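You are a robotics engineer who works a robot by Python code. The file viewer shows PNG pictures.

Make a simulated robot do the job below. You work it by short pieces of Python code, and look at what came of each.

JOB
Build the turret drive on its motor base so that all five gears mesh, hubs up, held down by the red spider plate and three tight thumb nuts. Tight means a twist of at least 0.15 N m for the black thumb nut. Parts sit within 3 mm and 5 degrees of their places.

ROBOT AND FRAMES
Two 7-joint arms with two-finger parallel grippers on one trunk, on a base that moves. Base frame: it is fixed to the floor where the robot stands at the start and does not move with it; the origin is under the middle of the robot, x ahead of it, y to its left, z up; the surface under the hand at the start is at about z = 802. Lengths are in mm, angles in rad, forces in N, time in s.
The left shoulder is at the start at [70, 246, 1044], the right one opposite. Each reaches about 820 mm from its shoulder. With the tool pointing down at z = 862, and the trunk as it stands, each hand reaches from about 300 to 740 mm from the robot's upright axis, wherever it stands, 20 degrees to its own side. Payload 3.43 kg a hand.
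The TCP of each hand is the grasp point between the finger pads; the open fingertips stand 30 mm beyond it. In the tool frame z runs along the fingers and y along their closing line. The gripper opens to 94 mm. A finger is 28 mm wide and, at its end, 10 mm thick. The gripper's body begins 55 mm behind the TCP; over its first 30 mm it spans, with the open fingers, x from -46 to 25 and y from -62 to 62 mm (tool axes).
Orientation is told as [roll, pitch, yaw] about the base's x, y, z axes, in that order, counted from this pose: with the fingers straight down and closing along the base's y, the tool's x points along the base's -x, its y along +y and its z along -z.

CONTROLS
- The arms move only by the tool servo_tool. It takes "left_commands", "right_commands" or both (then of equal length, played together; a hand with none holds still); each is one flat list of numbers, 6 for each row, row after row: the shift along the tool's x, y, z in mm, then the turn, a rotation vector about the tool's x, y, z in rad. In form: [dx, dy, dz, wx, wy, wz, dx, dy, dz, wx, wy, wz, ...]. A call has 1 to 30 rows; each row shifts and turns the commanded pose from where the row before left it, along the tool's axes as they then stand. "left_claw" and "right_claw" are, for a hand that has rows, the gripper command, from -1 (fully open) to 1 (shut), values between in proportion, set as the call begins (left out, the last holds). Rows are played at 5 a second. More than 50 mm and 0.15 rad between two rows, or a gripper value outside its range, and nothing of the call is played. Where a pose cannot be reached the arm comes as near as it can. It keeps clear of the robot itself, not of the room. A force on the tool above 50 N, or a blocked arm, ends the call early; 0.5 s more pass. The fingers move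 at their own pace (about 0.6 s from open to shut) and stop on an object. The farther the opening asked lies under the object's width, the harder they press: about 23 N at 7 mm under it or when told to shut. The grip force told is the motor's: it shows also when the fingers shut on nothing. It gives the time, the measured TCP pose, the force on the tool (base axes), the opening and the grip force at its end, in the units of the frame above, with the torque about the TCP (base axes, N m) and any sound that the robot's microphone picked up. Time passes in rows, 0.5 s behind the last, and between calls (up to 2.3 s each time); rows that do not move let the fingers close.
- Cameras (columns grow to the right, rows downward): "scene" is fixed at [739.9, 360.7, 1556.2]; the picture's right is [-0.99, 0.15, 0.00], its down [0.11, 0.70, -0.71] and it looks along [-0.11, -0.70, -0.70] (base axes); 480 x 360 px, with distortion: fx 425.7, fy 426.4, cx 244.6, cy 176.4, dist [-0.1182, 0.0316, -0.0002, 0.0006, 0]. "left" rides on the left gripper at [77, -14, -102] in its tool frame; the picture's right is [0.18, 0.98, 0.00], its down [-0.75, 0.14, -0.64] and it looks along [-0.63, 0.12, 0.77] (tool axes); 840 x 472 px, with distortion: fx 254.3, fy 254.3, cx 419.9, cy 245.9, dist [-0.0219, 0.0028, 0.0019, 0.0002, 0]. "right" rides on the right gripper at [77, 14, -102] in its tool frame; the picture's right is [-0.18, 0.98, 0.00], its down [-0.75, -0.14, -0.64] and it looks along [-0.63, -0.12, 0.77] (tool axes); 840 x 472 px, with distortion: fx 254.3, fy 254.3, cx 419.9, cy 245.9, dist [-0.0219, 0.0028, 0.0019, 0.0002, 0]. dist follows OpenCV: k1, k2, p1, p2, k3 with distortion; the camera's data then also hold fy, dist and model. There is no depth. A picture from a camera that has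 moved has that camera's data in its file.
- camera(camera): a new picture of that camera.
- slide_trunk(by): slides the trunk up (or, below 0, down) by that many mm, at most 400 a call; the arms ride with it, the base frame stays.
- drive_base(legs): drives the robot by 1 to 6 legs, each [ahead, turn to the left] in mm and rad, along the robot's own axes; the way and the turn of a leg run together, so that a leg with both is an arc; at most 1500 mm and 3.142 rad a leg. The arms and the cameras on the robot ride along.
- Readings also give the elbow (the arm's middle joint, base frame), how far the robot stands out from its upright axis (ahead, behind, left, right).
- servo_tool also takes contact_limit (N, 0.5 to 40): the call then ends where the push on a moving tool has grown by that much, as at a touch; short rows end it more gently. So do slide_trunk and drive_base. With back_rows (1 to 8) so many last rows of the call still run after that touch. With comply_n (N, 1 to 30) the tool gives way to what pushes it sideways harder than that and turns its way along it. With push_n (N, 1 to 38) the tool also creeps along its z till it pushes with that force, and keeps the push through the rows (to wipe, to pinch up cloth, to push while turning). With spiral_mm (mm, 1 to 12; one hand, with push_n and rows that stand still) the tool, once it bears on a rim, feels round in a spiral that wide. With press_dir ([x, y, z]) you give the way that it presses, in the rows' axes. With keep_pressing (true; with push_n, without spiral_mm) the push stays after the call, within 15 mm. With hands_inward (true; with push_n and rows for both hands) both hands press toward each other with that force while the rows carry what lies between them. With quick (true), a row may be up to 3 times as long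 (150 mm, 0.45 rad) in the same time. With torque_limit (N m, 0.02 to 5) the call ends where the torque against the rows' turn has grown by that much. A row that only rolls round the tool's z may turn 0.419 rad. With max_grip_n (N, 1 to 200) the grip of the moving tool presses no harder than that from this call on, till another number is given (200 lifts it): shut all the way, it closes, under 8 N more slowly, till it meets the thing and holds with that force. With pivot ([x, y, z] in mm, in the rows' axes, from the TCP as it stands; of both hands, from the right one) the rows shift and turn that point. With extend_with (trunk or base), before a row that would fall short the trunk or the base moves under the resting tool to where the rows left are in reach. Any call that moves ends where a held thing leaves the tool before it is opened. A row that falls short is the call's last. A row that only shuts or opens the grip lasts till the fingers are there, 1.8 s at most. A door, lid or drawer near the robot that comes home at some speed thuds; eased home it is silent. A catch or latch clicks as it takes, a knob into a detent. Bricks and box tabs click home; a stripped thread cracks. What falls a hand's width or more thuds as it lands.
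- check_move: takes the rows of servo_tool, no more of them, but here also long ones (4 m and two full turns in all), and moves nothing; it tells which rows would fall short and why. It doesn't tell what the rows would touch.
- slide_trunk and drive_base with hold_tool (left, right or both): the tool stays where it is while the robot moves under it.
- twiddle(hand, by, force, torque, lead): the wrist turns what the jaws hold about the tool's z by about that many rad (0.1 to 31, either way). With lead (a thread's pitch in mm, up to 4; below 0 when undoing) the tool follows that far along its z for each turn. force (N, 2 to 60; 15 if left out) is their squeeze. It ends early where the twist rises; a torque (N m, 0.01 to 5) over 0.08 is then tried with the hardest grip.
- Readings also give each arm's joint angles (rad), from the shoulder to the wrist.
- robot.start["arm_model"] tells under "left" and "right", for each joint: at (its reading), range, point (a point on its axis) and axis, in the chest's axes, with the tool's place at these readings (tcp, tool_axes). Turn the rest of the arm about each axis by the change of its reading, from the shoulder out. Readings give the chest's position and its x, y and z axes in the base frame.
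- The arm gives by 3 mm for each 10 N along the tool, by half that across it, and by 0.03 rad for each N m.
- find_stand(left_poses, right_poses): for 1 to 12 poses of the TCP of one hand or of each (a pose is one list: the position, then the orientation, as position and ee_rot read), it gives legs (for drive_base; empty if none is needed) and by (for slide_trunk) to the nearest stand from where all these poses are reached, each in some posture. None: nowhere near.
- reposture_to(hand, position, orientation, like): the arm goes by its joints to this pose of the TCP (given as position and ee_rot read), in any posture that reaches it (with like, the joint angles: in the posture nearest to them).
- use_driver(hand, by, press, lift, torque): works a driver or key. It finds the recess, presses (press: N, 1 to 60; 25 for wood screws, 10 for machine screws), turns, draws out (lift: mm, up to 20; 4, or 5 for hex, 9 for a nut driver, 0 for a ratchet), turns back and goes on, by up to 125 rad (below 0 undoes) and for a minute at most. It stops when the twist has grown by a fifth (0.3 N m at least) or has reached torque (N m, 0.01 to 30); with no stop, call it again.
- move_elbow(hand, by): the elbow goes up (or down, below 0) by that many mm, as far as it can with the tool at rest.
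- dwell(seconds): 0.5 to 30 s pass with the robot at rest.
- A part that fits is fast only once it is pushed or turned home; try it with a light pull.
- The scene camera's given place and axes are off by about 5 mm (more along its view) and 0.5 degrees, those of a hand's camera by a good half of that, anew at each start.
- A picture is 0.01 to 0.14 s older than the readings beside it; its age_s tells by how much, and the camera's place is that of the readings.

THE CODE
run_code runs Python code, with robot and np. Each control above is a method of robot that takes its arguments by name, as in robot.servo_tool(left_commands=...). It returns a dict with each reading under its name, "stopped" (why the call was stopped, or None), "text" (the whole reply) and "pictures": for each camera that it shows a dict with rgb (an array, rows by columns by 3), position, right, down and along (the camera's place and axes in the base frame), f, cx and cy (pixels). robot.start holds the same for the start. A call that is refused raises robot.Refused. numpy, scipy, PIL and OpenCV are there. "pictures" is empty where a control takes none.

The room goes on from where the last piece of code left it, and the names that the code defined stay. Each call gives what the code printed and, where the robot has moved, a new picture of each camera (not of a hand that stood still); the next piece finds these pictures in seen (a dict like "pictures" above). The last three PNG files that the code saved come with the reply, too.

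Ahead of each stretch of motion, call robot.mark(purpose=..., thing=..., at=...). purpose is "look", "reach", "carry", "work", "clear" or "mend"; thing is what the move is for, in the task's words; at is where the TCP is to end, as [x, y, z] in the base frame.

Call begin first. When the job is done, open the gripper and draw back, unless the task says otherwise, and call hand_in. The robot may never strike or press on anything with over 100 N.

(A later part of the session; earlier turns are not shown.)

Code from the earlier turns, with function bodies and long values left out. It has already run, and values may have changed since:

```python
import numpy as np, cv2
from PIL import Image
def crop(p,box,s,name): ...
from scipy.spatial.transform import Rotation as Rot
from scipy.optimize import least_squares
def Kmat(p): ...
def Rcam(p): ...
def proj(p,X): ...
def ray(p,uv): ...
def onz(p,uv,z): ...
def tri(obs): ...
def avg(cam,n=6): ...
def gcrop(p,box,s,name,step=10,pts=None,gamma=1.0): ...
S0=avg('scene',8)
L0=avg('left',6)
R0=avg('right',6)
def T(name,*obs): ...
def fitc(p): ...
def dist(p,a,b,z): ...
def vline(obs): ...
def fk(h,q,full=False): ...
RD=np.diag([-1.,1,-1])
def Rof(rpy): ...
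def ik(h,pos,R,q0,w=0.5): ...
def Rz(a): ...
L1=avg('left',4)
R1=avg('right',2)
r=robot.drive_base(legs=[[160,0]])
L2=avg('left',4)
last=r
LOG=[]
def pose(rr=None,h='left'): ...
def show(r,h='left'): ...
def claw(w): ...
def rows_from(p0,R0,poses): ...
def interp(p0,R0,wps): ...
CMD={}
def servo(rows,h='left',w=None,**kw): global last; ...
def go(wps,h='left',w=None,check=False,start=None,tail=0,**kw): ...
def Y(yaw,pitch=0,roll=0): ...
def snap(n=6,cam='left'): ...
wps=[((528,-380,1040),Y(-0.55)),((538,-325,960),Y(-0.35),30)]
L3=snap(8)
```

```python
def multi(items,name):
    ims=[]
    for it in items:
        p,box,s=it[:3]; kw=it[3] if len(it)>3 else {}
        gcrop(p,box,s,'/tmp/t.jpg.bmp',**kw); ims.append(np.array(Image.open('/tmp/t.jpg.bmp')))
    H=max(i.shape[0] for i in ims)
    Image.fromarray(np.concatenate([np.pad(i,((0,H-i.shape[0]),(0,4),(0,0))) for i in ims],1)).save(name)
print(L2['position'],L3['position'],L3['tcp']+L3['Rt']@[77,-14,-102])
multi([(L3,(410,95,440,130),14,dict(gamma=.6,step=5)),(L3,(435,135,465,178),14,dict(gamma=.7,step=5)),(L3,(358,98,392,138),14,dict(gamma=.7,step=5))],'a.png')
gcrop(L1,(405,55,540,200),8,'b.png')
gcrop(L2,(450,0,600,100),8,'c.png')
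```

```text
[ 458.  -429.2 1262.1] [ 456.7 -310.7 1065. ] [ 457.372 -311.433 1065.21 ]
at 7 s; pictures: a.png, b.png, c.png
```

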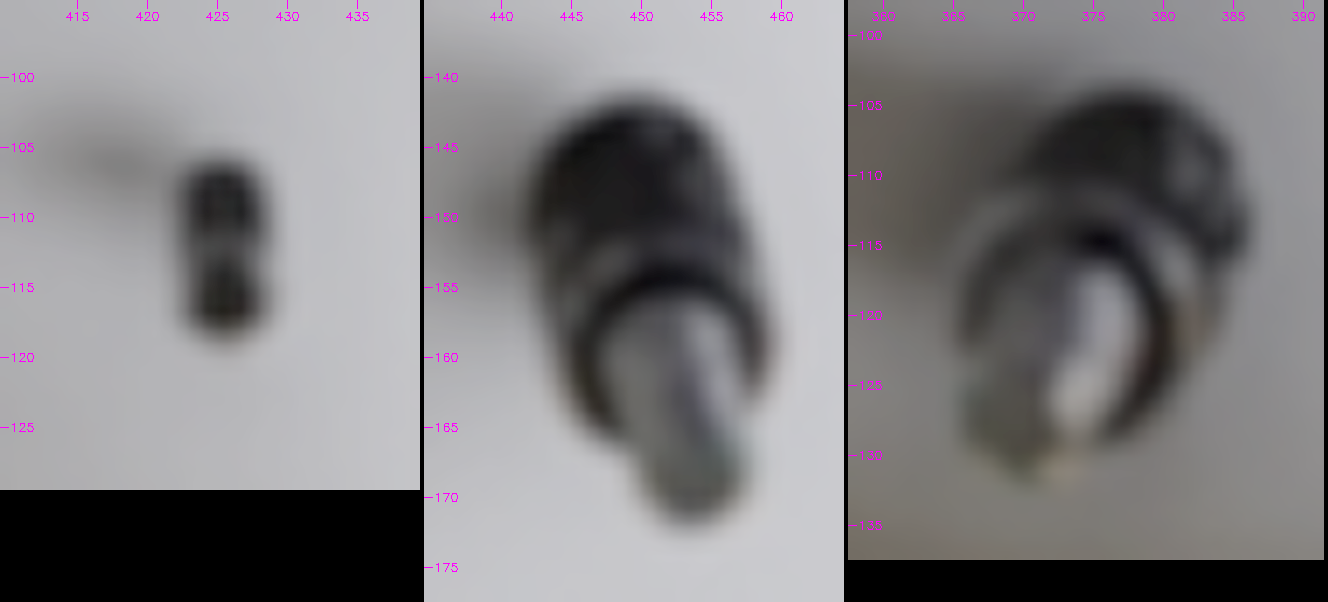

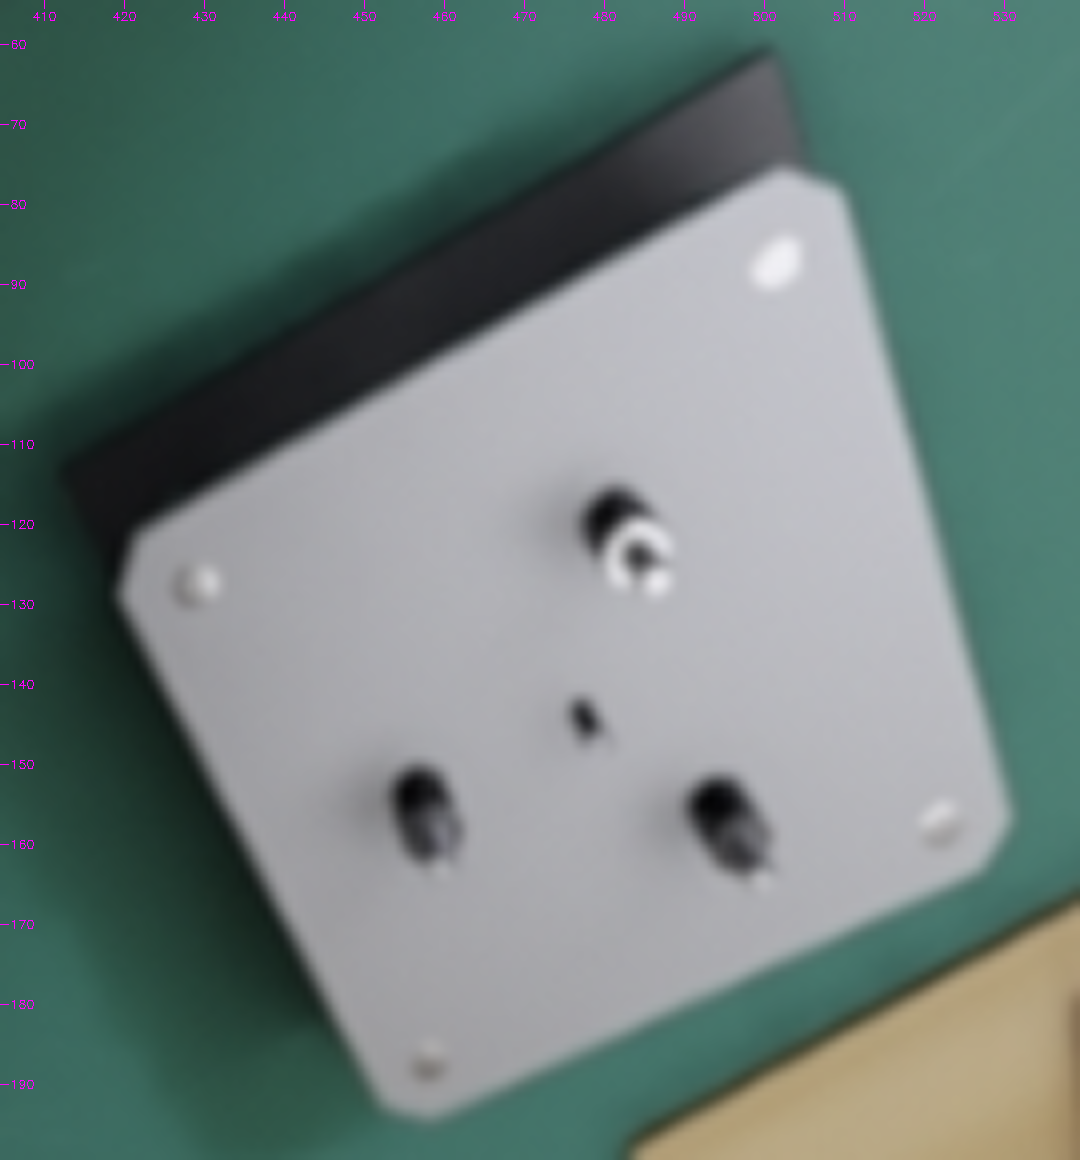

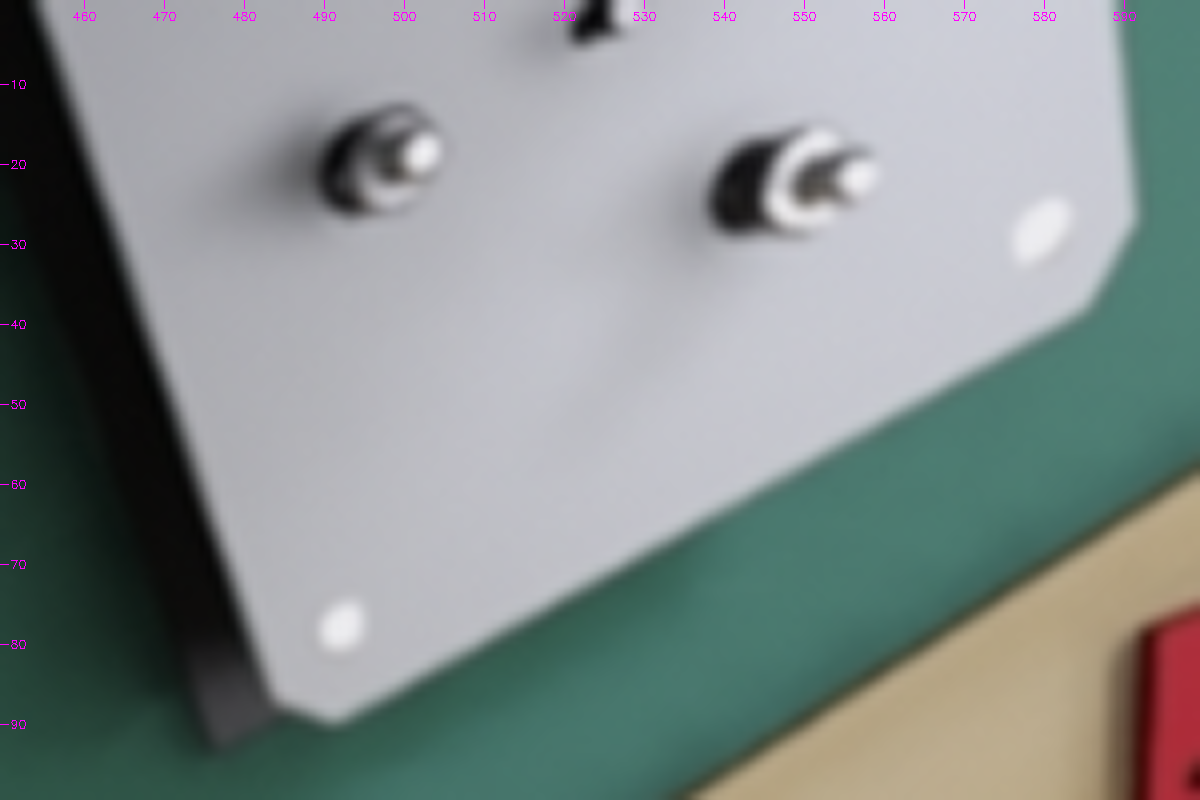

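```python
def adj(p,d):
    """camera corrected by shift d[:3] (camera axes, mm) and rotvec d[3:]"""
    q=dict(p);R=Rcam(p)
    q['position']=p['position']+R.T@d[:3]
    R2=Rot.from_rotvec(d[3:6]).as_matrix().T@R
    q['right'],q['down'],q['along']=R2
    return q
PIC={'S0':S0,'L0':L0,'L1':L1,'L2':L2,'L3':L3,'R0':R0,'R1':R1}
OB={'S0':dict(s1=(281.1,193.7),s2=(275.5,160.5),s3=(320.5,158.5),s4=(329.6,191.5),tA=(291.6,169.3),tB=(317.2,168.3),tC=(301,153.8),bA=(290.4,180.8),bB=(315.5,179.8),bC=(299.6,165.4),b0=(301.7,175.5),t0=(302.3,170)),
'L0':dict(s1=(199.6,78),s2=(106.8,52),tA=(137.5,46.3),pA=(148.5,46.2),bA=(160.5,45.7),t0=(124.7,9.7),b0=(137.7,11.2)),
'L1':dict(s4=(501.6,87.4),s3=(429.2,127.6),s2=(458,187.2),s1=(522,157.4),tB=(486.5,127),tA=(499.8,164.3),tC=(459.6,163.4),pB=(484.2,123.9),bB=(481.3,119.8),bA=(494.3,155.2),bC=(456.9,154)),
'L2':dict(s2=(492.2,77.8),s1=(579.6,28.4),tA=(556.5,21.4),tC=(502,18.4),pA=(550.2,22.2),bA=(543.5,22.8),bC=(494.5,20.6)),
'L3':dict(s3=(326.2,13.8),s1=(495,176.5),tB=(455.8,61.2),tA=(453.5,168),tC=(370.5,127.3),pB=(452.2,58.7),pA=(451.9,160),pC=(374,120.5),bA=(449.3,148.7),bC=(377.6,112.8),b0=(425.3,109.2),t0=(425.5,116)),
'R0':dict(s2=(470.2,203.8),bB=(527.3,146),bC=(487.2,169.5),tC=(492.8,181.5),pC=(490.3,176.3),pB=(533,152),b0=(511.3,167.8)),
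'R1':dict(s3=(765,171.5),s2=(777.5,213.5),bC=(791,184),pC=(806,190.8),tC=(818.5,196.5))}
def basepts(b):
    x,y,z,yaw,s,Rp,ph,hp,ht,hs=b[:10];o={}
    for n,(i,j) in dict(s1=(1,1),s2=(1,-1),s3=(-1,-1),s4=(-1,1)).items(): o[n]=np.array([x,y,z+.5])+Rz(yaw)@[i*s,j*s,0]
    for k,n in enumerate('ABC'):
        c=np.array([x+Rp*np.cos(ph+k*2*np.pi/3),y+Rp*np.sin(ph+k*2*np.pi/3),z])
        o['b'+n]=c;o['p'+n]=c+[0,0,hp];o['t'+n]=c+[0,0,ht]
    o['b0']=np.array([x,y,z]);o['t0']=np.array([x,y,z+hs]);return o
names=list(OB)
def unpack(v): return v[:10],dict(S=v[10:16],L=v[16:22],R=v[22:28]),{n:v[28+6*i:34+6*i] for i,n in enumerate(names)}
def res(v):
    b,m,e=unpack(v);o=basepts(b);r=[]
    for n in names:
        c=adj(PIC[n],m[n[0]]+e[n]);ks=list(OB[n])
        r+=list(((proj(c,[o[k] for k in ks])-[OB[n][k] for k in ks])/0.35).ravel())
        r+=list(e[n]/[.5,.5,.5,.001,.001,.001])
    r+=list(m['S']/[5,5,8,.006,.006,.006])+list(m['L']/[2,2,3,.004,.004,.004])+list(m['R']/[2,2,3,.004,.004,.004])
    return np.array(r)
v0=np.r_[500,-324,852,-.087,55,33.75,.42,20,38,18,np.zeros(18+6*len(names))]
s=least_squares(res,v0,x_scale='jac',loss='soft_l1');b,m,e=unpack(s.x)
sd=np.sqrt(np.diag(np.linalg.inv(s.jac.T@s.jac)))
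print(b,sd[:10]);print(m,sd[16:22]);print(s.cost)
o=basepts(b)
for n in names:
    c=adj(PIC[n],m[n[0]]+e[n]);print(n,e[n],{k:(proj(c,o[k])[0]-OB[n][k]).round(1).tolist() for k in OB[n]})
```

```text
[ 497.561 -313.731  865.746   -0.098   54.918   33.785    0.427   21.318   36.749   17.689] [1.583 1.303 2.647 0.003 0.21  0.15  0.003 0.367 0.37  0.547]
{'S': array([ 1.322, -0.62 , -1.838,  0.003,  0.005,  0.004]), 'L': array([ 0.378, -0.081,  0.336, -0.002, -0.003,  0.   ]), 'R': array([-1.36 , -1.88 , -5.955, -0.001, -0.001, -0.003])} [1.263 1.554 2.264 0.002 0.002 0.002]
41.45537524251653
S0 [ 0.013 -0.006 -0.007  0.     0.     0.   ] {'s1': [-0.0, -0.2], 's2': [0.2, -0.3], 's3': [0.1, -0.0], 's4': [0.0, -0.1], 'tA': [-0.1, 0.2], 'tB': [0.1, 0.1], 'tC': [-0.0, 0.1], 'bA': [-0.2, 0.3], 'bB': [-0.1, 0.2], 'bC': [-0.1, 0.0], 'b0': [0.0, -0.1], 't0': [0.1, -0.1]}
L0 [-0.182  0.116 -0.213  0.    -0.001 -0.   ] {'s1': [0.1, -0.2], 's2': [-0.5, -0.2], 'tA': [-0.3, 0.5], 'pA': [-0.2, 0.1], 'bA': [1.8, -0.1], 't0': [-0.1, 0.3], 'b0': [0.4, -0.1]}
L1 [-0.403 -0.322  0.103  0.    -0.    -0.001] {'s4': [-0.2, 0.3], 's3': [-0.1, 0.6], 's2': [0.4, 0.4], 's1': [0.2, 0.5], 'tB': [-0.2, -0.2], 'tA': [-0.1, -0.3], 'tC': [0.3, -0.5], 'pB': [-0.1, -0.2], 'bB': [-0.1, -0.0], 'bA': [-0.3, -0.4], 'bC': [0.2, -0.2]}
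L2 [ 0.716  0.214 -0.144 -0.     0.001  0.   ] {'s2': [0.0, 0.4], 's1': [0.6, -0.0], 'tA': [-0.3, -0.0], 'tC': [0.2, 0.3], 'pA': [0.3, -0.2], 'bA': [-0.2, -0.0], 'bC': [-0.1, -0.2]}
L3 [ 0.1   -0.045  0.278 -0.     0.     0.   ] {'s3': [0.1, 0.3], 's1': [-0.2, 0.7], 'tB': [-0.2, -0.1], 'tA': [0.5, 0.1], 'tC': [-0.5, -0.1], 'pB': [0.5, 0.3], 'pA': [-0.1, -0.7], 'pC': [-0.3, 0.0], 'bA': [-0.1, 0.2], 'bC': [0.4, -0.0], 'b0': [0.0, -0.1], 't0': [0.2, -0.8]}
R0 [-0.082 -0.097 -0.007 -0.    -0.    -0.   ] {'s2': [0.3, 0.8], 'bB': [-0.0, -0.1], 'bC': [-0.1, 0.2], 'tC': [0.0, -0.2], 'pC': [0.0, -0.1], 'pB': [-0.3, -0.4], 'b0': [0.1, 0.1]}
R1 [ 0.01   0.009 -0.068 -0.    -0.     0.   ] {'s3': [0.2, -0.2], 's2': [-0.2, 0.1], 'bC': [-1.5, 0.1], 'pC': [0.0, 0.2], 'tC': [0.5, -0.2]}
at 7 s; pictures: none, as the robot has not moved
```

```python
MOUNT={k:v.copy() for k,v in m.items()}; B0=b.copy()
gcrop(L1,(520,110,700,270),6,'a.png')
gcrop(L2,(550,0,800,215),5,'b.png')
gcrop(L3,(540,190,700,335),6,'c.png')
```

```text
at 7 s; pictures: a.png, b.png, c.png
```

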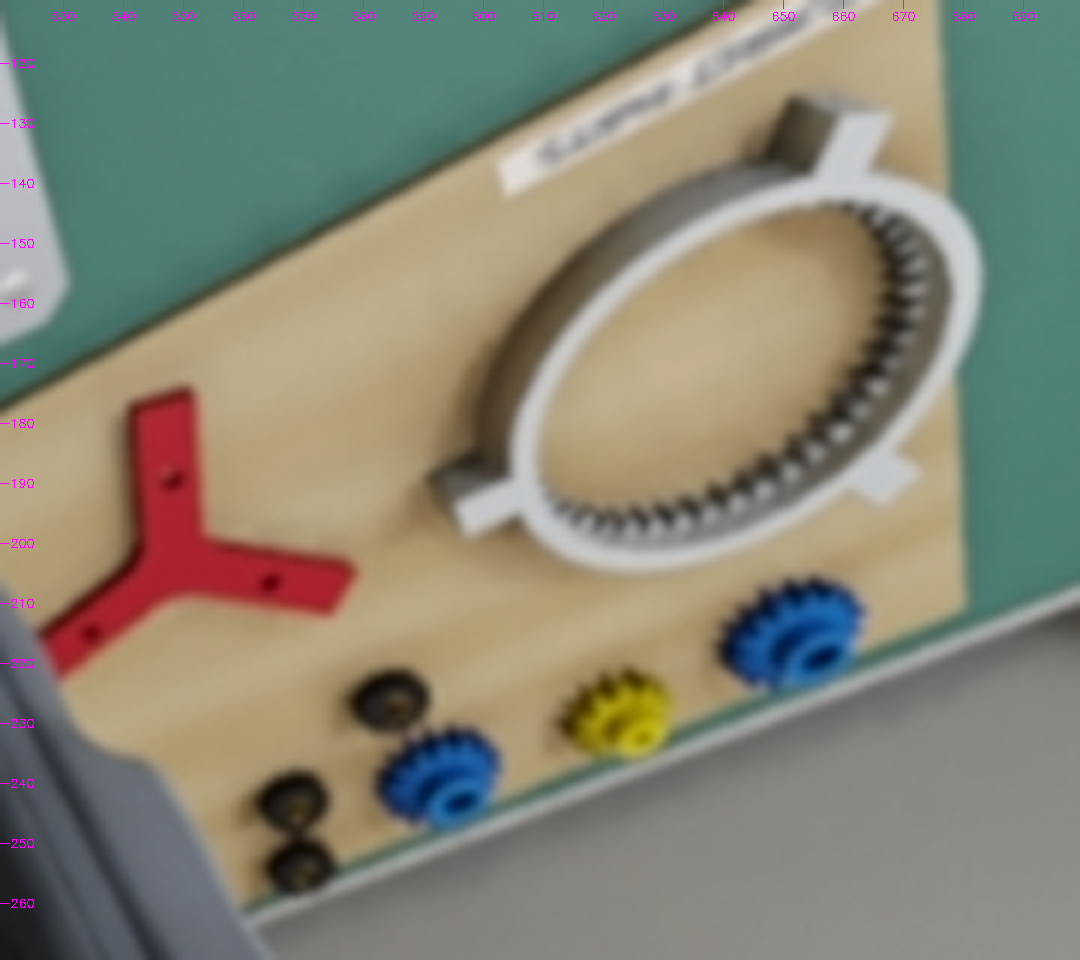

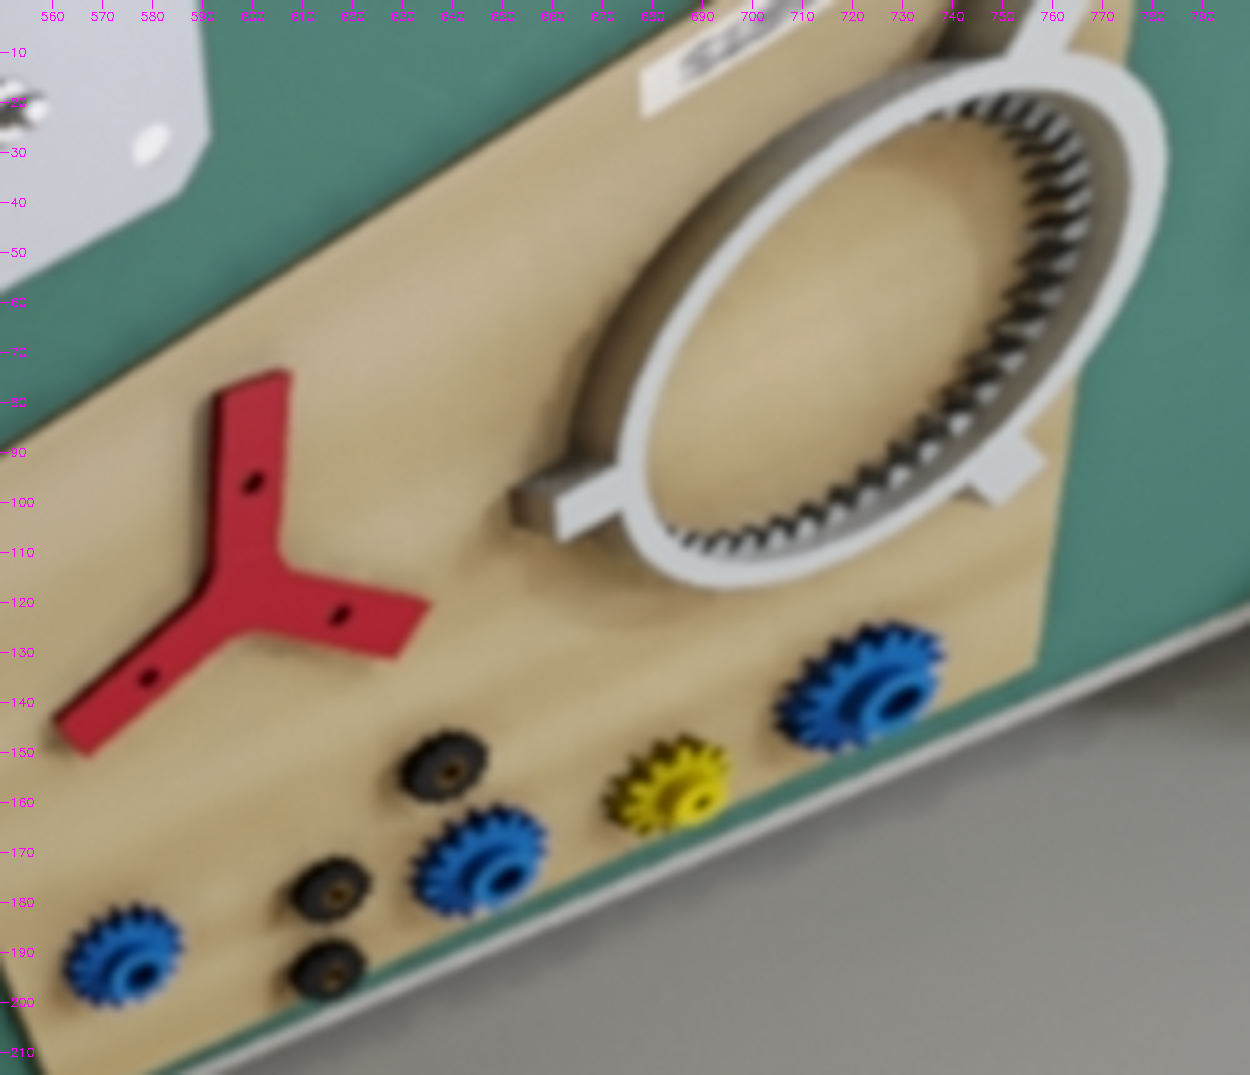

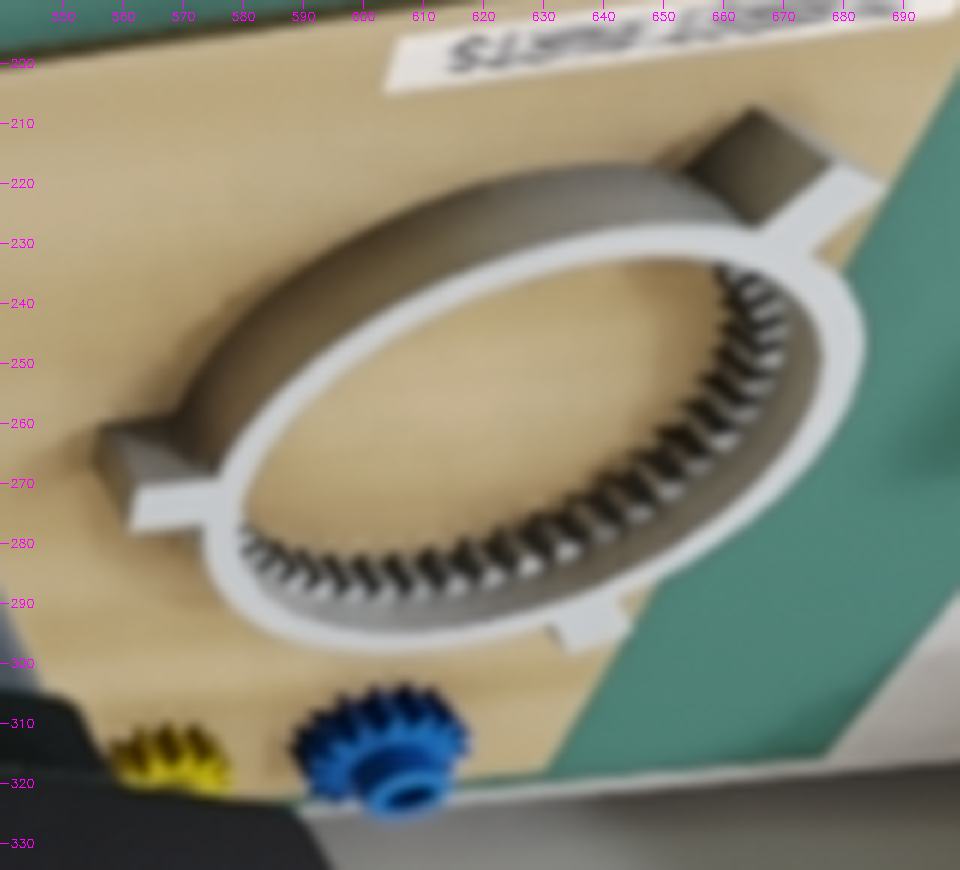

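```python
FP={'blue1':dict(S0=(166.8,200.9),L0=(230,218.2),L2=(578,194.6)),
'blue2':dict(S0=(152.9,244.8),L1=(595.8,243.3),L2=(650.6,175.4)),
'blue3':dict(S0=(153.3,293.2),L0=(347,246.5),L1=(656.2,219.1),L2=(729,139.7),L3=(607.5,322.1)),
'sun':dict(S0=(151,269.2),L1=(626.5,232.1),L2=(689.8,160.3)),
'nut1':dict(S0=(145.9,228.2),L1=(570.2,254.7),L2=(616.3,194.4)),
'nut2':dict(S0=(162.3,228.2),L1=(569.2,244.1),L2=(617,178.2)),
'nut3':dict(S0=(176.1,241.4),L1=(585.6,227.4),L2=(639.8,153.7)),
'h1':dict(S0=(234.1,220.9),L0=(254,151),L1=(548.3,189.4),L2=(600.3,96.2)),
'h2':dict(S0=(213.3,209.9),L0=(236.2,170),L1=(534.7,215),L2=(579.3,135.2)),
'h3':dict(S0=(209.9,230.2),L0=(269.4,181.8),L1=(564.3,206.4),L2=(617.7,122.5)),
'bc3':dict(S0=(140,327.5),L0=(373,253.5),L1=(680.3,210.3),L2=(756.5,132.5)),
'l1a':dict(S0=(209.5,246.3),L1=(597,199),L2=(661.3,108),L3=(561,278.2)),
'l3a':dict(S0=(183.4,299),L0=(357.3,227.4),L1=(666.6,194),L2=(748.7,101),L3=(634.5,298.4)),
'l2a':dict(S0=(256,287.4),L0=(357.5,160.3),L1=(660.3,127.8),L3=(679,216.8)),
}
fn=list(FP)
def res2(v):
    n0=28+6*len(names)
    r=list(res(v[:n0]));b,m,e=unpack(v[:n0]);X=v[n0:].reshape(-1,3)
    for n in names:
        c=adj(PIC[n],m[n[0]]+e[n]);ii=[i for i,k in enumerate(fn) if n in FP[k]]
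        if ii: r+=list(((proj(c,X[ii])-[FP[fn[i]][n] for i in ii])/.3).ravel())
    return np.array(r)
X0=np.array([tri([(PIC[n],uv) for n,uv in FP[k].items()])[0] for k in fn])
s2=least_squares(res2,np.r_[s.x,X0.ravel()],x_scale='jac',loss='soft_l1');b,m,e=unpack(s2.x)
sd=np.sqrt(np.diag(np.linalg.inv(s2.jac.T@s2.jac)))
print(b,sd[:10]);print(m,sd[16:22]);print(s2.cost)
PT=dict(zip(fn,s2.x[28+6*len(names):].reshape(-1,3)))
for k in fn: print(k,PT[k].round(1),{n:(proj(adj(PIC[n],m[n[0]]+e[n]),PT[k])[0]-FP[k][n]).round(1).tolist() for n in FP[k]})
print(e)
MOUNT={k:v.copy() for k,v in m.items()}; B0=b.copy()
C=lambda n: adj(PIC[n],m[n[0]]+e[n])
print('table back edge',onz(C('S0'),[(132.5,140),(127,270),(124,345)],802).round(0).tolist(),onz(C('L2'),[(600,214),(790,128)],802).round())
print('shelf edge',vline([(C('S0'),(102.5,0)),(C('S0'),(130,125)),(C('L0'),(0,296)),(C('L0'),(110,227))]))
print('door bottom',onz(C('L0'),[(655,203),(705,214)],0).round(0).tolist())
gcrop(L0,(600,100,840,300),5,'a.png',step=20)
gcrop(L1,(690,90,840,250),6,'b.png',step=20)
```

```text
[ 497.928 -313.318  865.144   -0.097   54.923   33.775    0.428   21.31    36.796   17.647] [1.552 1.258 2.688 0.003 0.192 0.136 0.003 0.372 0.382 0.545]
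{'S': array([ 0.865, -1.777, -5.646,  0.001,  0.004,  0.008]), 'L': array([ 0.464,  0.001,  1.183, -0.001, -0.001,  0.   ]), 'R': array([-1.039, -1.934, -5.354, -0.001, -0.001, -0.004])} [1.179 1.544 2.302 0.002 0.002 0.002]
60.0674576160092
blue1 [ 815.1 -310.1  836.3] {'S0': [-0.1, 0.0], 'L0': [-0.0, -0.1], 'L2': [0.1, 0.0]}
blue2 [ 848.1 -190.6  835.4] {'S0': [0.0, -0.1], 'L1': [0.2, -0.2], 'L2': [-0.1, 0.1]}
blue3 [849.  -74.6 835.5] {'S0': [0.0, 0.0], 'L0': [-0.1, -0.1], 'L1': [-0.1, -0.1], 'L2': [0.1, 0.4], 'L3': [0.1, -0.0]}
sun [ 853.  -130.2  835.5] {'S0': [-0.1, -0.0], 'L1': [-0.0, 0.2], 'L2': [-0.0, -0.4]}
nut1 [ 864.1 -244.9  826. ] {'S0': [0.2, 0.1], 'L1': [0.2, 0.2], 'L2': [-0.2, 0.0]}
nut2 [ 827.9 -239.   826.6] {'S0': [0.2, 0.1], 'L1': [0.1, -0.0], 'L2': [-0.1, 0.2]}
nut3 [ 799.7 -198.5  826.6] {'S0': [0.1, 0.0], 'L1': [-0.0, 0.0], 'L2': [0.0, 0.1]}
h1 [ 669.1 -238.4  822.4] {'S0': [-0.1, 0.1], 'L0': [-0.0, 0.0], 'L1': [-0.0, 0.2], 'L2': [-0.0, -0.2]}
h2 [ 711.6 -278.8  822.3] {'S0': [-0.1, -0.2], 'L0': [0.0, 0.0], 'L1': [-0.0, -0.1], 'L2': [-0.0, -0.1]}
h3 [ 725.  -221.9  822.5] {'S0': [-0.0, -0.4], 'L0': [0.2, -0.1], 'L1': [0.3, 0.0], 'L2': [-0.2, -0.0]}
bc3 [878.5 -17.9 814.3] {'S0': [0.0, -0.0], 'L0': [0.2, -0.2], 'L1': [0.1, 0.3], 'L2': [-0.0, 0.0]}
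l1a [ 730.8 -168.1  835.9] {'S0': [-0.1, -0.0], 'L1': [0.0, -0.2], 'L2': [0.1, -0.2], 'L3': [-0.2, 0.2]}
l3a [793.1 -53.9 835.2] {'S0': [-0.4, 0.0], 'L0': [-0.2, 0.1], 'L1': [-0.2, -0.5], 'L2': [0.2, -0.2], 'L3': [-0.1, 0.1]}
l2a [650.7 -57.1 835. ] {'S0': [0.5, 0.0], 'L0': [0.1, 1.1], 'L1': [-0.2, 0.7], 'L3': [0.1, -0.2]}
{'S0': array([ 0.009, -0.017, -0.018,  0.   ,  0.   ,  0.   ]), 'L0': array([-0.254,  0.136, -0.218,  0.001, -0.001, -0.   ]), 'L1': array([-0.337, -0.42 ,  0.19 , -0.   , -0.   , -0.   ]), 'L2': array([ 0.356,  0.371, -0.145, -0.   ,  0.003,  0.   ]), 'L3': array([ 0.28 , -0.11 ,  0.208, -0.   ,  0.   ,  0.   ]), 'R0': array([-0.07 , -0.094, -0.002, -0.   ,  0.   , -0.   ]), 'R1': array([ 0.012,  0.006, -0.072, -0.   , -0.   ,  0.   ])}
table back edge [[908.0, -588.0, 802.0], [909.0, -158.0, 802.0], [911.0, 7.0, 802.0]] [[ 919. -271.  802.]
 [ 913.   42.  802.]]
shelf edge [ 907.83  -606.553]
door bottom [[940.0, 1482.0, 0.0], [946.0, 1839.0, 0.0]]
at 7 s; pictures: a.png, b.png
```

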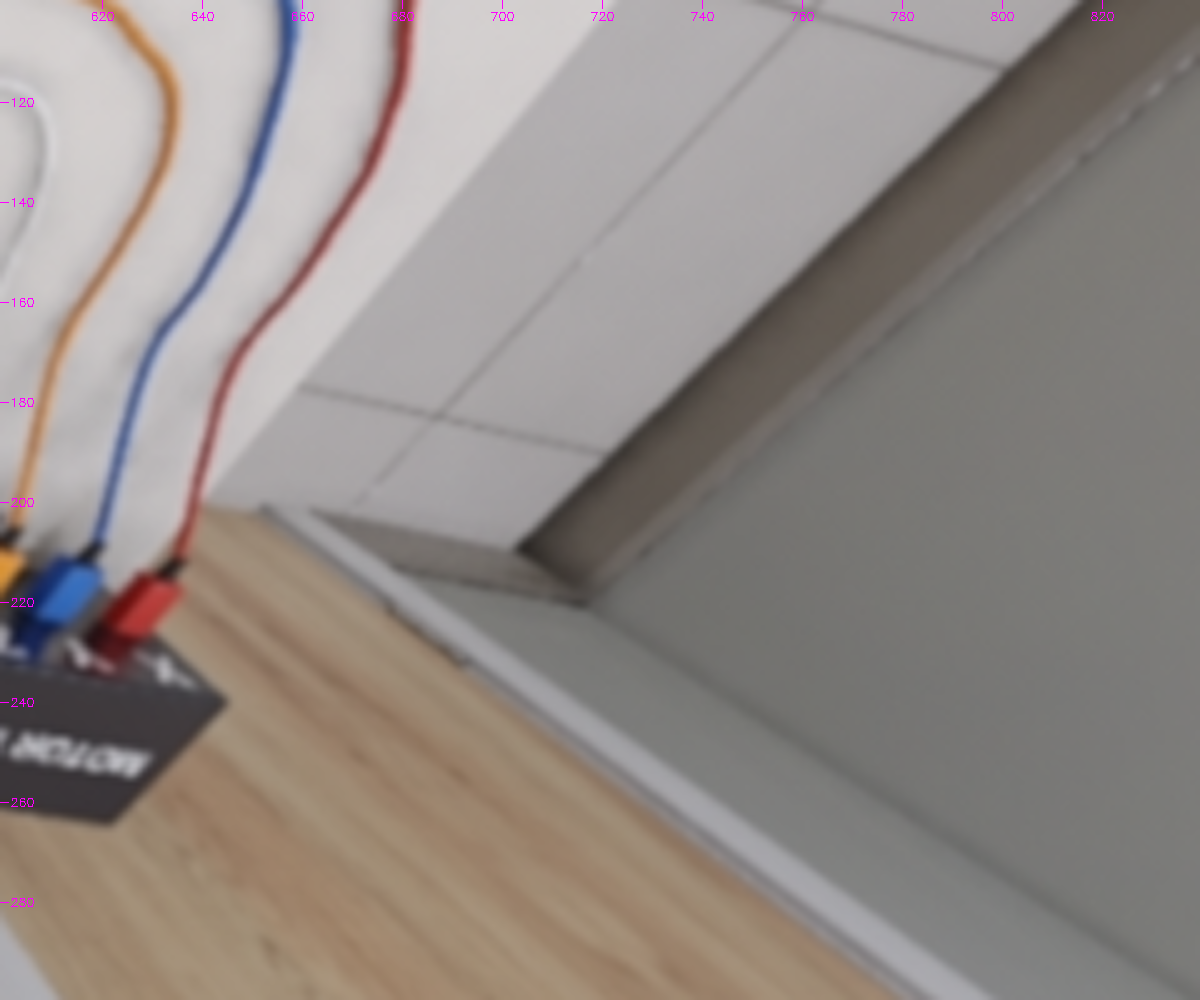

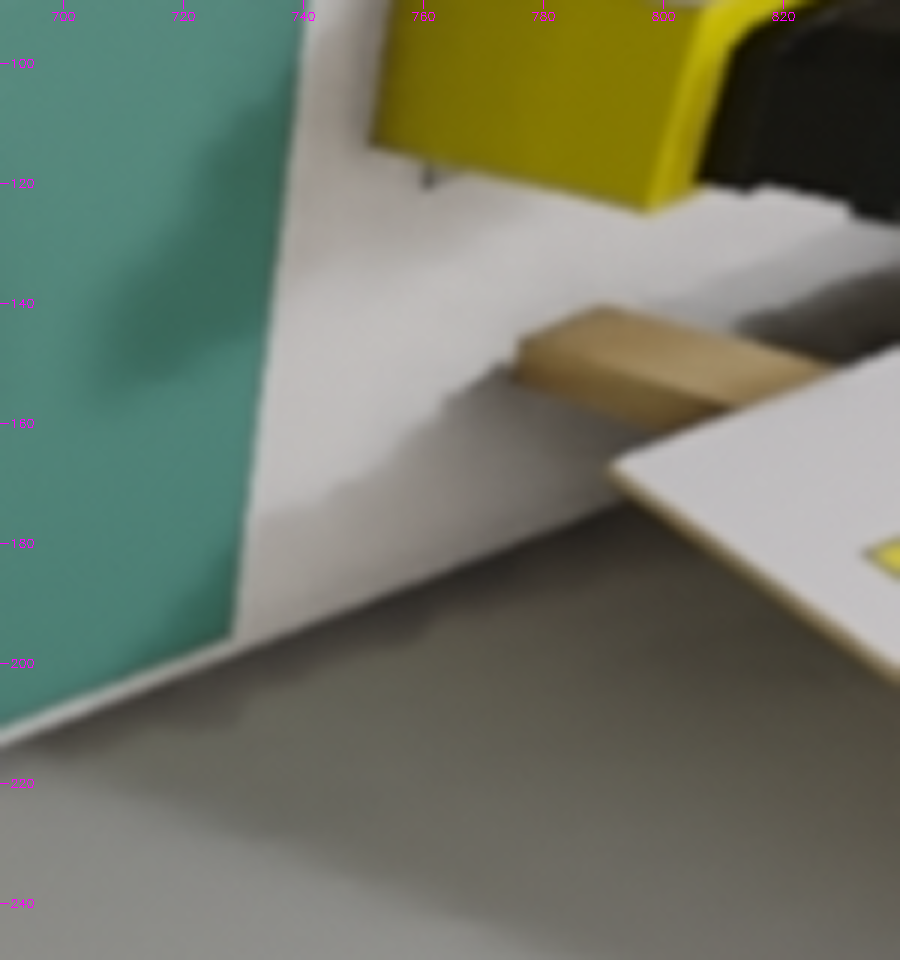

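```python
print('skirting',onz(C('L0'),[(662,201.5),(703,209.5),(642,200.5)],0).round(0).tolist())
def toolcam(p,mount=None):
    "camera in tool frame"
    c=adj(p,MOUNT['L'] if mount is None else mount);q=dict(c)
    q['position']=p['Rt'].T@(c['position']-p['tcp'])
    q['right'],q['down'],q['along']=Rcam(c)@p['Rt'];return q
L0['tcp'],L0['Rt']=pose(robot.start);L0['w']=93.7
for p in (L0,L3):
    t=toolcam(p,np.zeros(6));print(t['position'],Rcam(t).round(4).tolist())
def fpts(w): return [[x,s_*(w/2+t),30] for s_ in(-1,1) for x in(14,-14) for t in (0,10)]
multi([(L2,(295,160,345,235),10,dict(pts=proj(toolcam(L0),fpts(93.7)),gamma=.6)),(L2,(480,190,535,265),10,dict(pts=proj(toolcam(L0),fpts(93.7)),gamma=.6))],'a.png')
multi([(L3,(325,165,375,240),10,dict(pts=proj(toolcam(L3),fpts(59.9)),gamma=.6)),(L3,(455,190,510,265),10,dict(pts=proj(toolcam(L3),fpts(59.9)),gamma=.6))],'b.png')
```

```text
skirting [[924.0, 1514.0, 0.0], [922.0, 1799.0, 0.0], [941.0, 1395.0, 0.0]]
[  78.885  -13.079 -102.479] [[0.1847, 0.9828, -0.0005], [-0.7529, 0.1412, -0.6428], [-0.6317, 0.1191, 0.766]]
[  77.883  -13.54  -101.794] [[0.1842, 0.9829, -0.0024], [-0.7558, 0.1401, -0.6396], [-0.6284, 0.1196, 0.7687]]
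at 7 s; pictures: a.png, b.png
```

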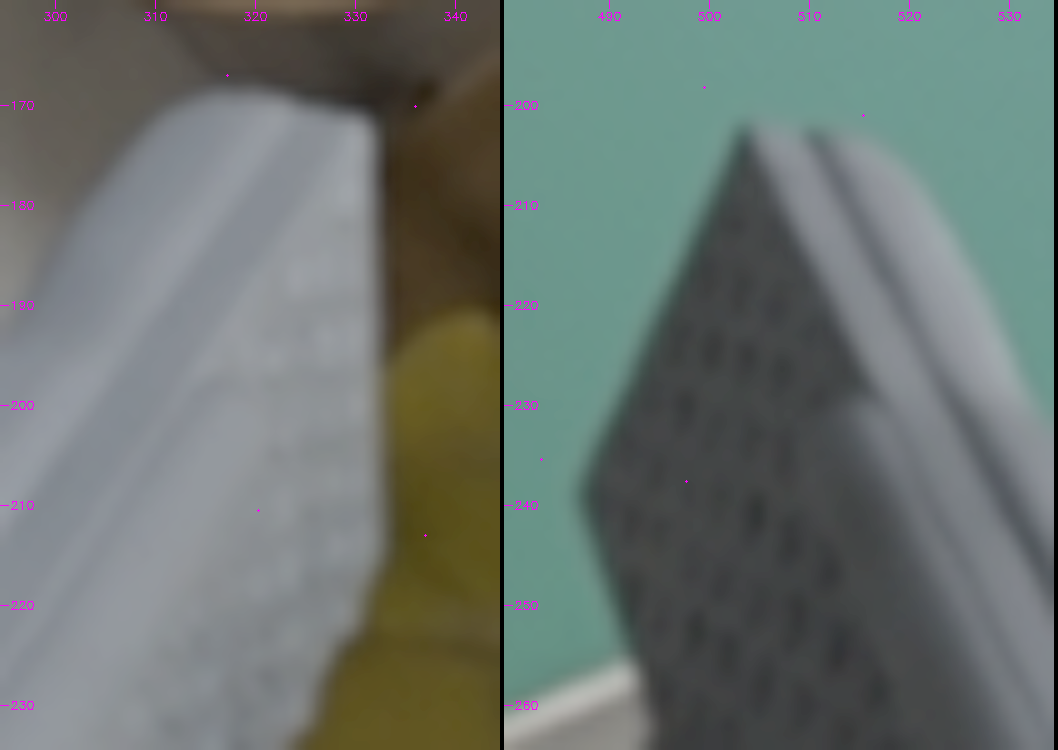

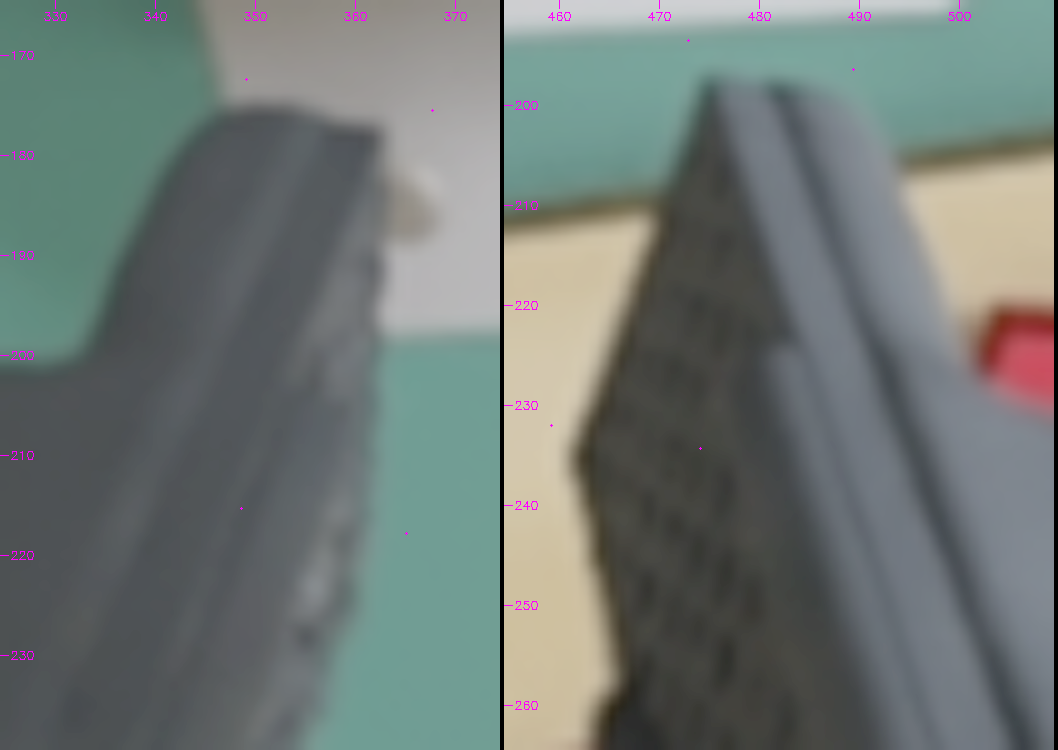

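```python
az=np.arctan2(0.184,0.983); el=np.arcsin(0.642)
RN=np.array([[np.sin(az),np.cos(az),0],[-np.cos(el)*np.cos(az),np.cos(el)*np.sin(az),-np.sin(el)],[-np.sin(el)*np.cos(az),np.sin(el)*np.sin(az),np.cos(el)]])
TC0={k:L0[k] for k in ('f','fy','cx','cy','dist')};TC0['position']=np.array([77.3,-14.4,-102.]);TC0['right'],TC0['down'],TC0['along']=RN
FO=[(93.7,-1,1,(332.3,170.8),.3),(93.7,1,1,(503.3,201.8),.3),(93.7,-1,-1,(333.3,214.5),1),(93.7,1,-1,(486.7,239),.5),(59.9,-1,1,(362.9,177),.3),(59.9,1,1,(474.4,197),.3),(59.9,-1,-1,(361.3,218.5),1.5),(59.9,1,-1,(461,235.3),.5)]
def fres(v):
    c=adj(TC0,v[:6]);r=[]
    for w,sy,sx,uv,sg in FO: r+=list((proj(c,[sx*v[7],sy*(w+v[6])/2,30])[0]-uv)/sg)
    return np.r_[r,v[:3]/[2,2,3],v[3:6]/.003,(v[7]-14)/.3]
sf=least_squares(fres,np.r_[np.zeros(6),3,14],x_scale='jac');print(sf.x,sf.fun.round(1),np.sqrt(np.diag(np.linalg.inv(sf.jac.T@sf.jac))))
print(adj(TC0,sf.x[:6])['position'])
wps=[((700,-200,945),Y(-0.15)),((790,-135,925),Y(0),30)]
go(wps,check=True)
robot.mark(purpose='reach',thing='yellow sun gear',at=[790,-135,925])
go(wps,w=45)
print(last['left_joint angles'],last['chest position'])
L4=snap(8)
gcrop(L4,(250,0,680,260),3,'a.png',step=20)
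```

```text
[ 2.277 -1.866  1.49   0.002  0.    -0.007  3.547 14.013] [-1.8  1.9 -1.3 -0.2 -0.3  0.2 -1.4 -0.2  1.7 -0.5  2.4 -1.  -0.1  0.4 -0.1 -0.8  1.1 -0.9  0.5  0.7  0.  -2.2  0. ] [0.456 0.483 1.177 0.003 0.003 0.002 0.653 0.154]
[ 78.185 -12.249 -99.66 ]
10 every row is in reach
t 9.3 pos [795.5, -131.8, 923.3] rot [0.002, 0.004, -0.001] F [0.6, -0.5, 0.9] T [0.0, -0.02, 0.0] w 45.2 g 0.1 stop None
   | left joints allow a turn about the tool's z of: [4.538, -2.793]
[2.662, 0.375, -0.298, 1.567, 0.115, -1.189, 0.773] [114.7, -114.1, 1045.4]
at 9 s; pictures: scene, left, a.png
```

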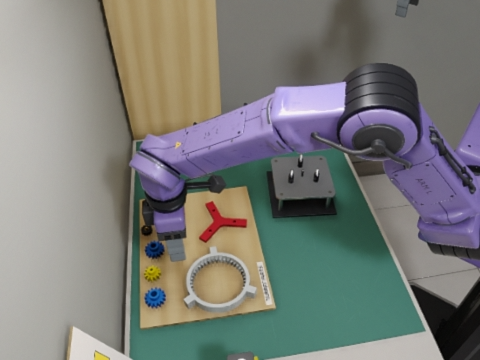

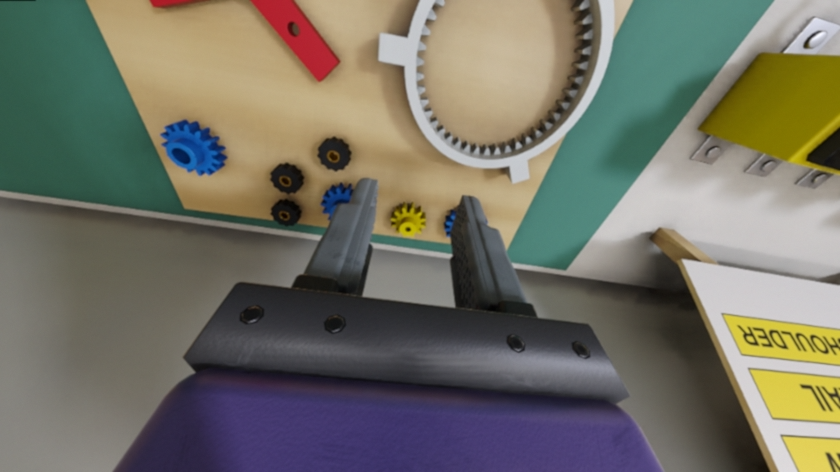

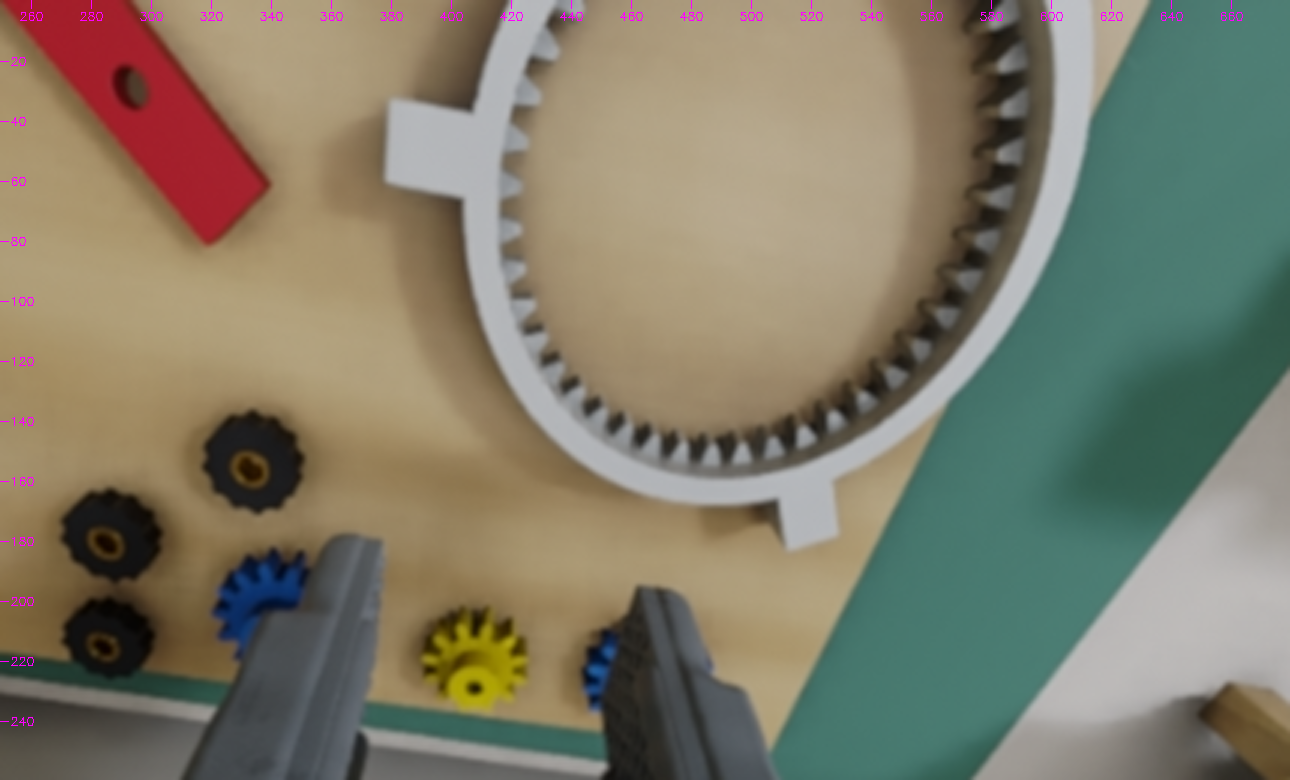

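```python
def fkw(r,h='left'):
    p,R=fk(h,r[h+'_joint angles']);A=np.array(r['chest axes']).T
    return A@p+r['chest position'],A@R
for rr in [robot.start,r]+LOG:
    p,R=fkw(rr);print(p.round(1),rr['left_position'],Rot.from_matrix(R@RD).as_euler('xyz'),rr['left_ee_rot'],rr['robot x, y, heading'],rr['chest axes'])
print(toolcam(L4,np.zeros(6))['position'])
c=adj(L4,MOUNT['L'])
gcrop(L4,(260,125,440,245),7,'a.png',pts=proj(c,[PT[k] for k in fn]),gamma=.7)
gcrop(L4,(150,0,400,190),5,'b.png',pts=proj(c,[PT[k] for k in fn]),gamma=.7)
```

```text
[ 542.7   31.5 1161.7] [542.6, 31.2, 1161.6] [-0.002  0.     0.   ] [0.0, -0.001, -0.001] [3.5, 1.1, 0.003] [[1.0, 0.0, -0.0001], [0.0, 1.0, 0.0001], [0.0001, -0.0001, 1.0]]
[ 523.1 -474.2 1160.5] [523.9, -472.9, 1161.0] [ 0.001  0.003 -0.776] [0.0, 0.0, -0.776] [118.2, -115.4, -0.776] [[0.7133, -0.7009, -0.0018], [0.7009, 0.7133, 0.0002], [0.0011, -0.0014, 1.0]]
[ 535.8 -324.9  965.5] [534.7, -325.0, 963.4] [-0.004 -0.003 -0.351] [-0.003, -0.003, -0.349] [118.1, -115.3, -0.776] [[0.7132, -0.7009, -0.0001], [0.7009, 0.7132, 0.0001], [0.0, -0.0001, 1.0]]
[ 794.  -132.   924.9] [795.5, -131.8, 923.3] [ 0.004  0.003 -0.   ] [0.002, 0.004, -0.001] [118.1, -115.3, -0.776] [[0.7132, -0.7009, 0.0], [0.7009, 0.7132, 0.0004], [-0.0003, -0.0003, 1.0]]
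[  79.393  -14.076 -101.612]
at 9 s; pictures: a.png, b.png
```

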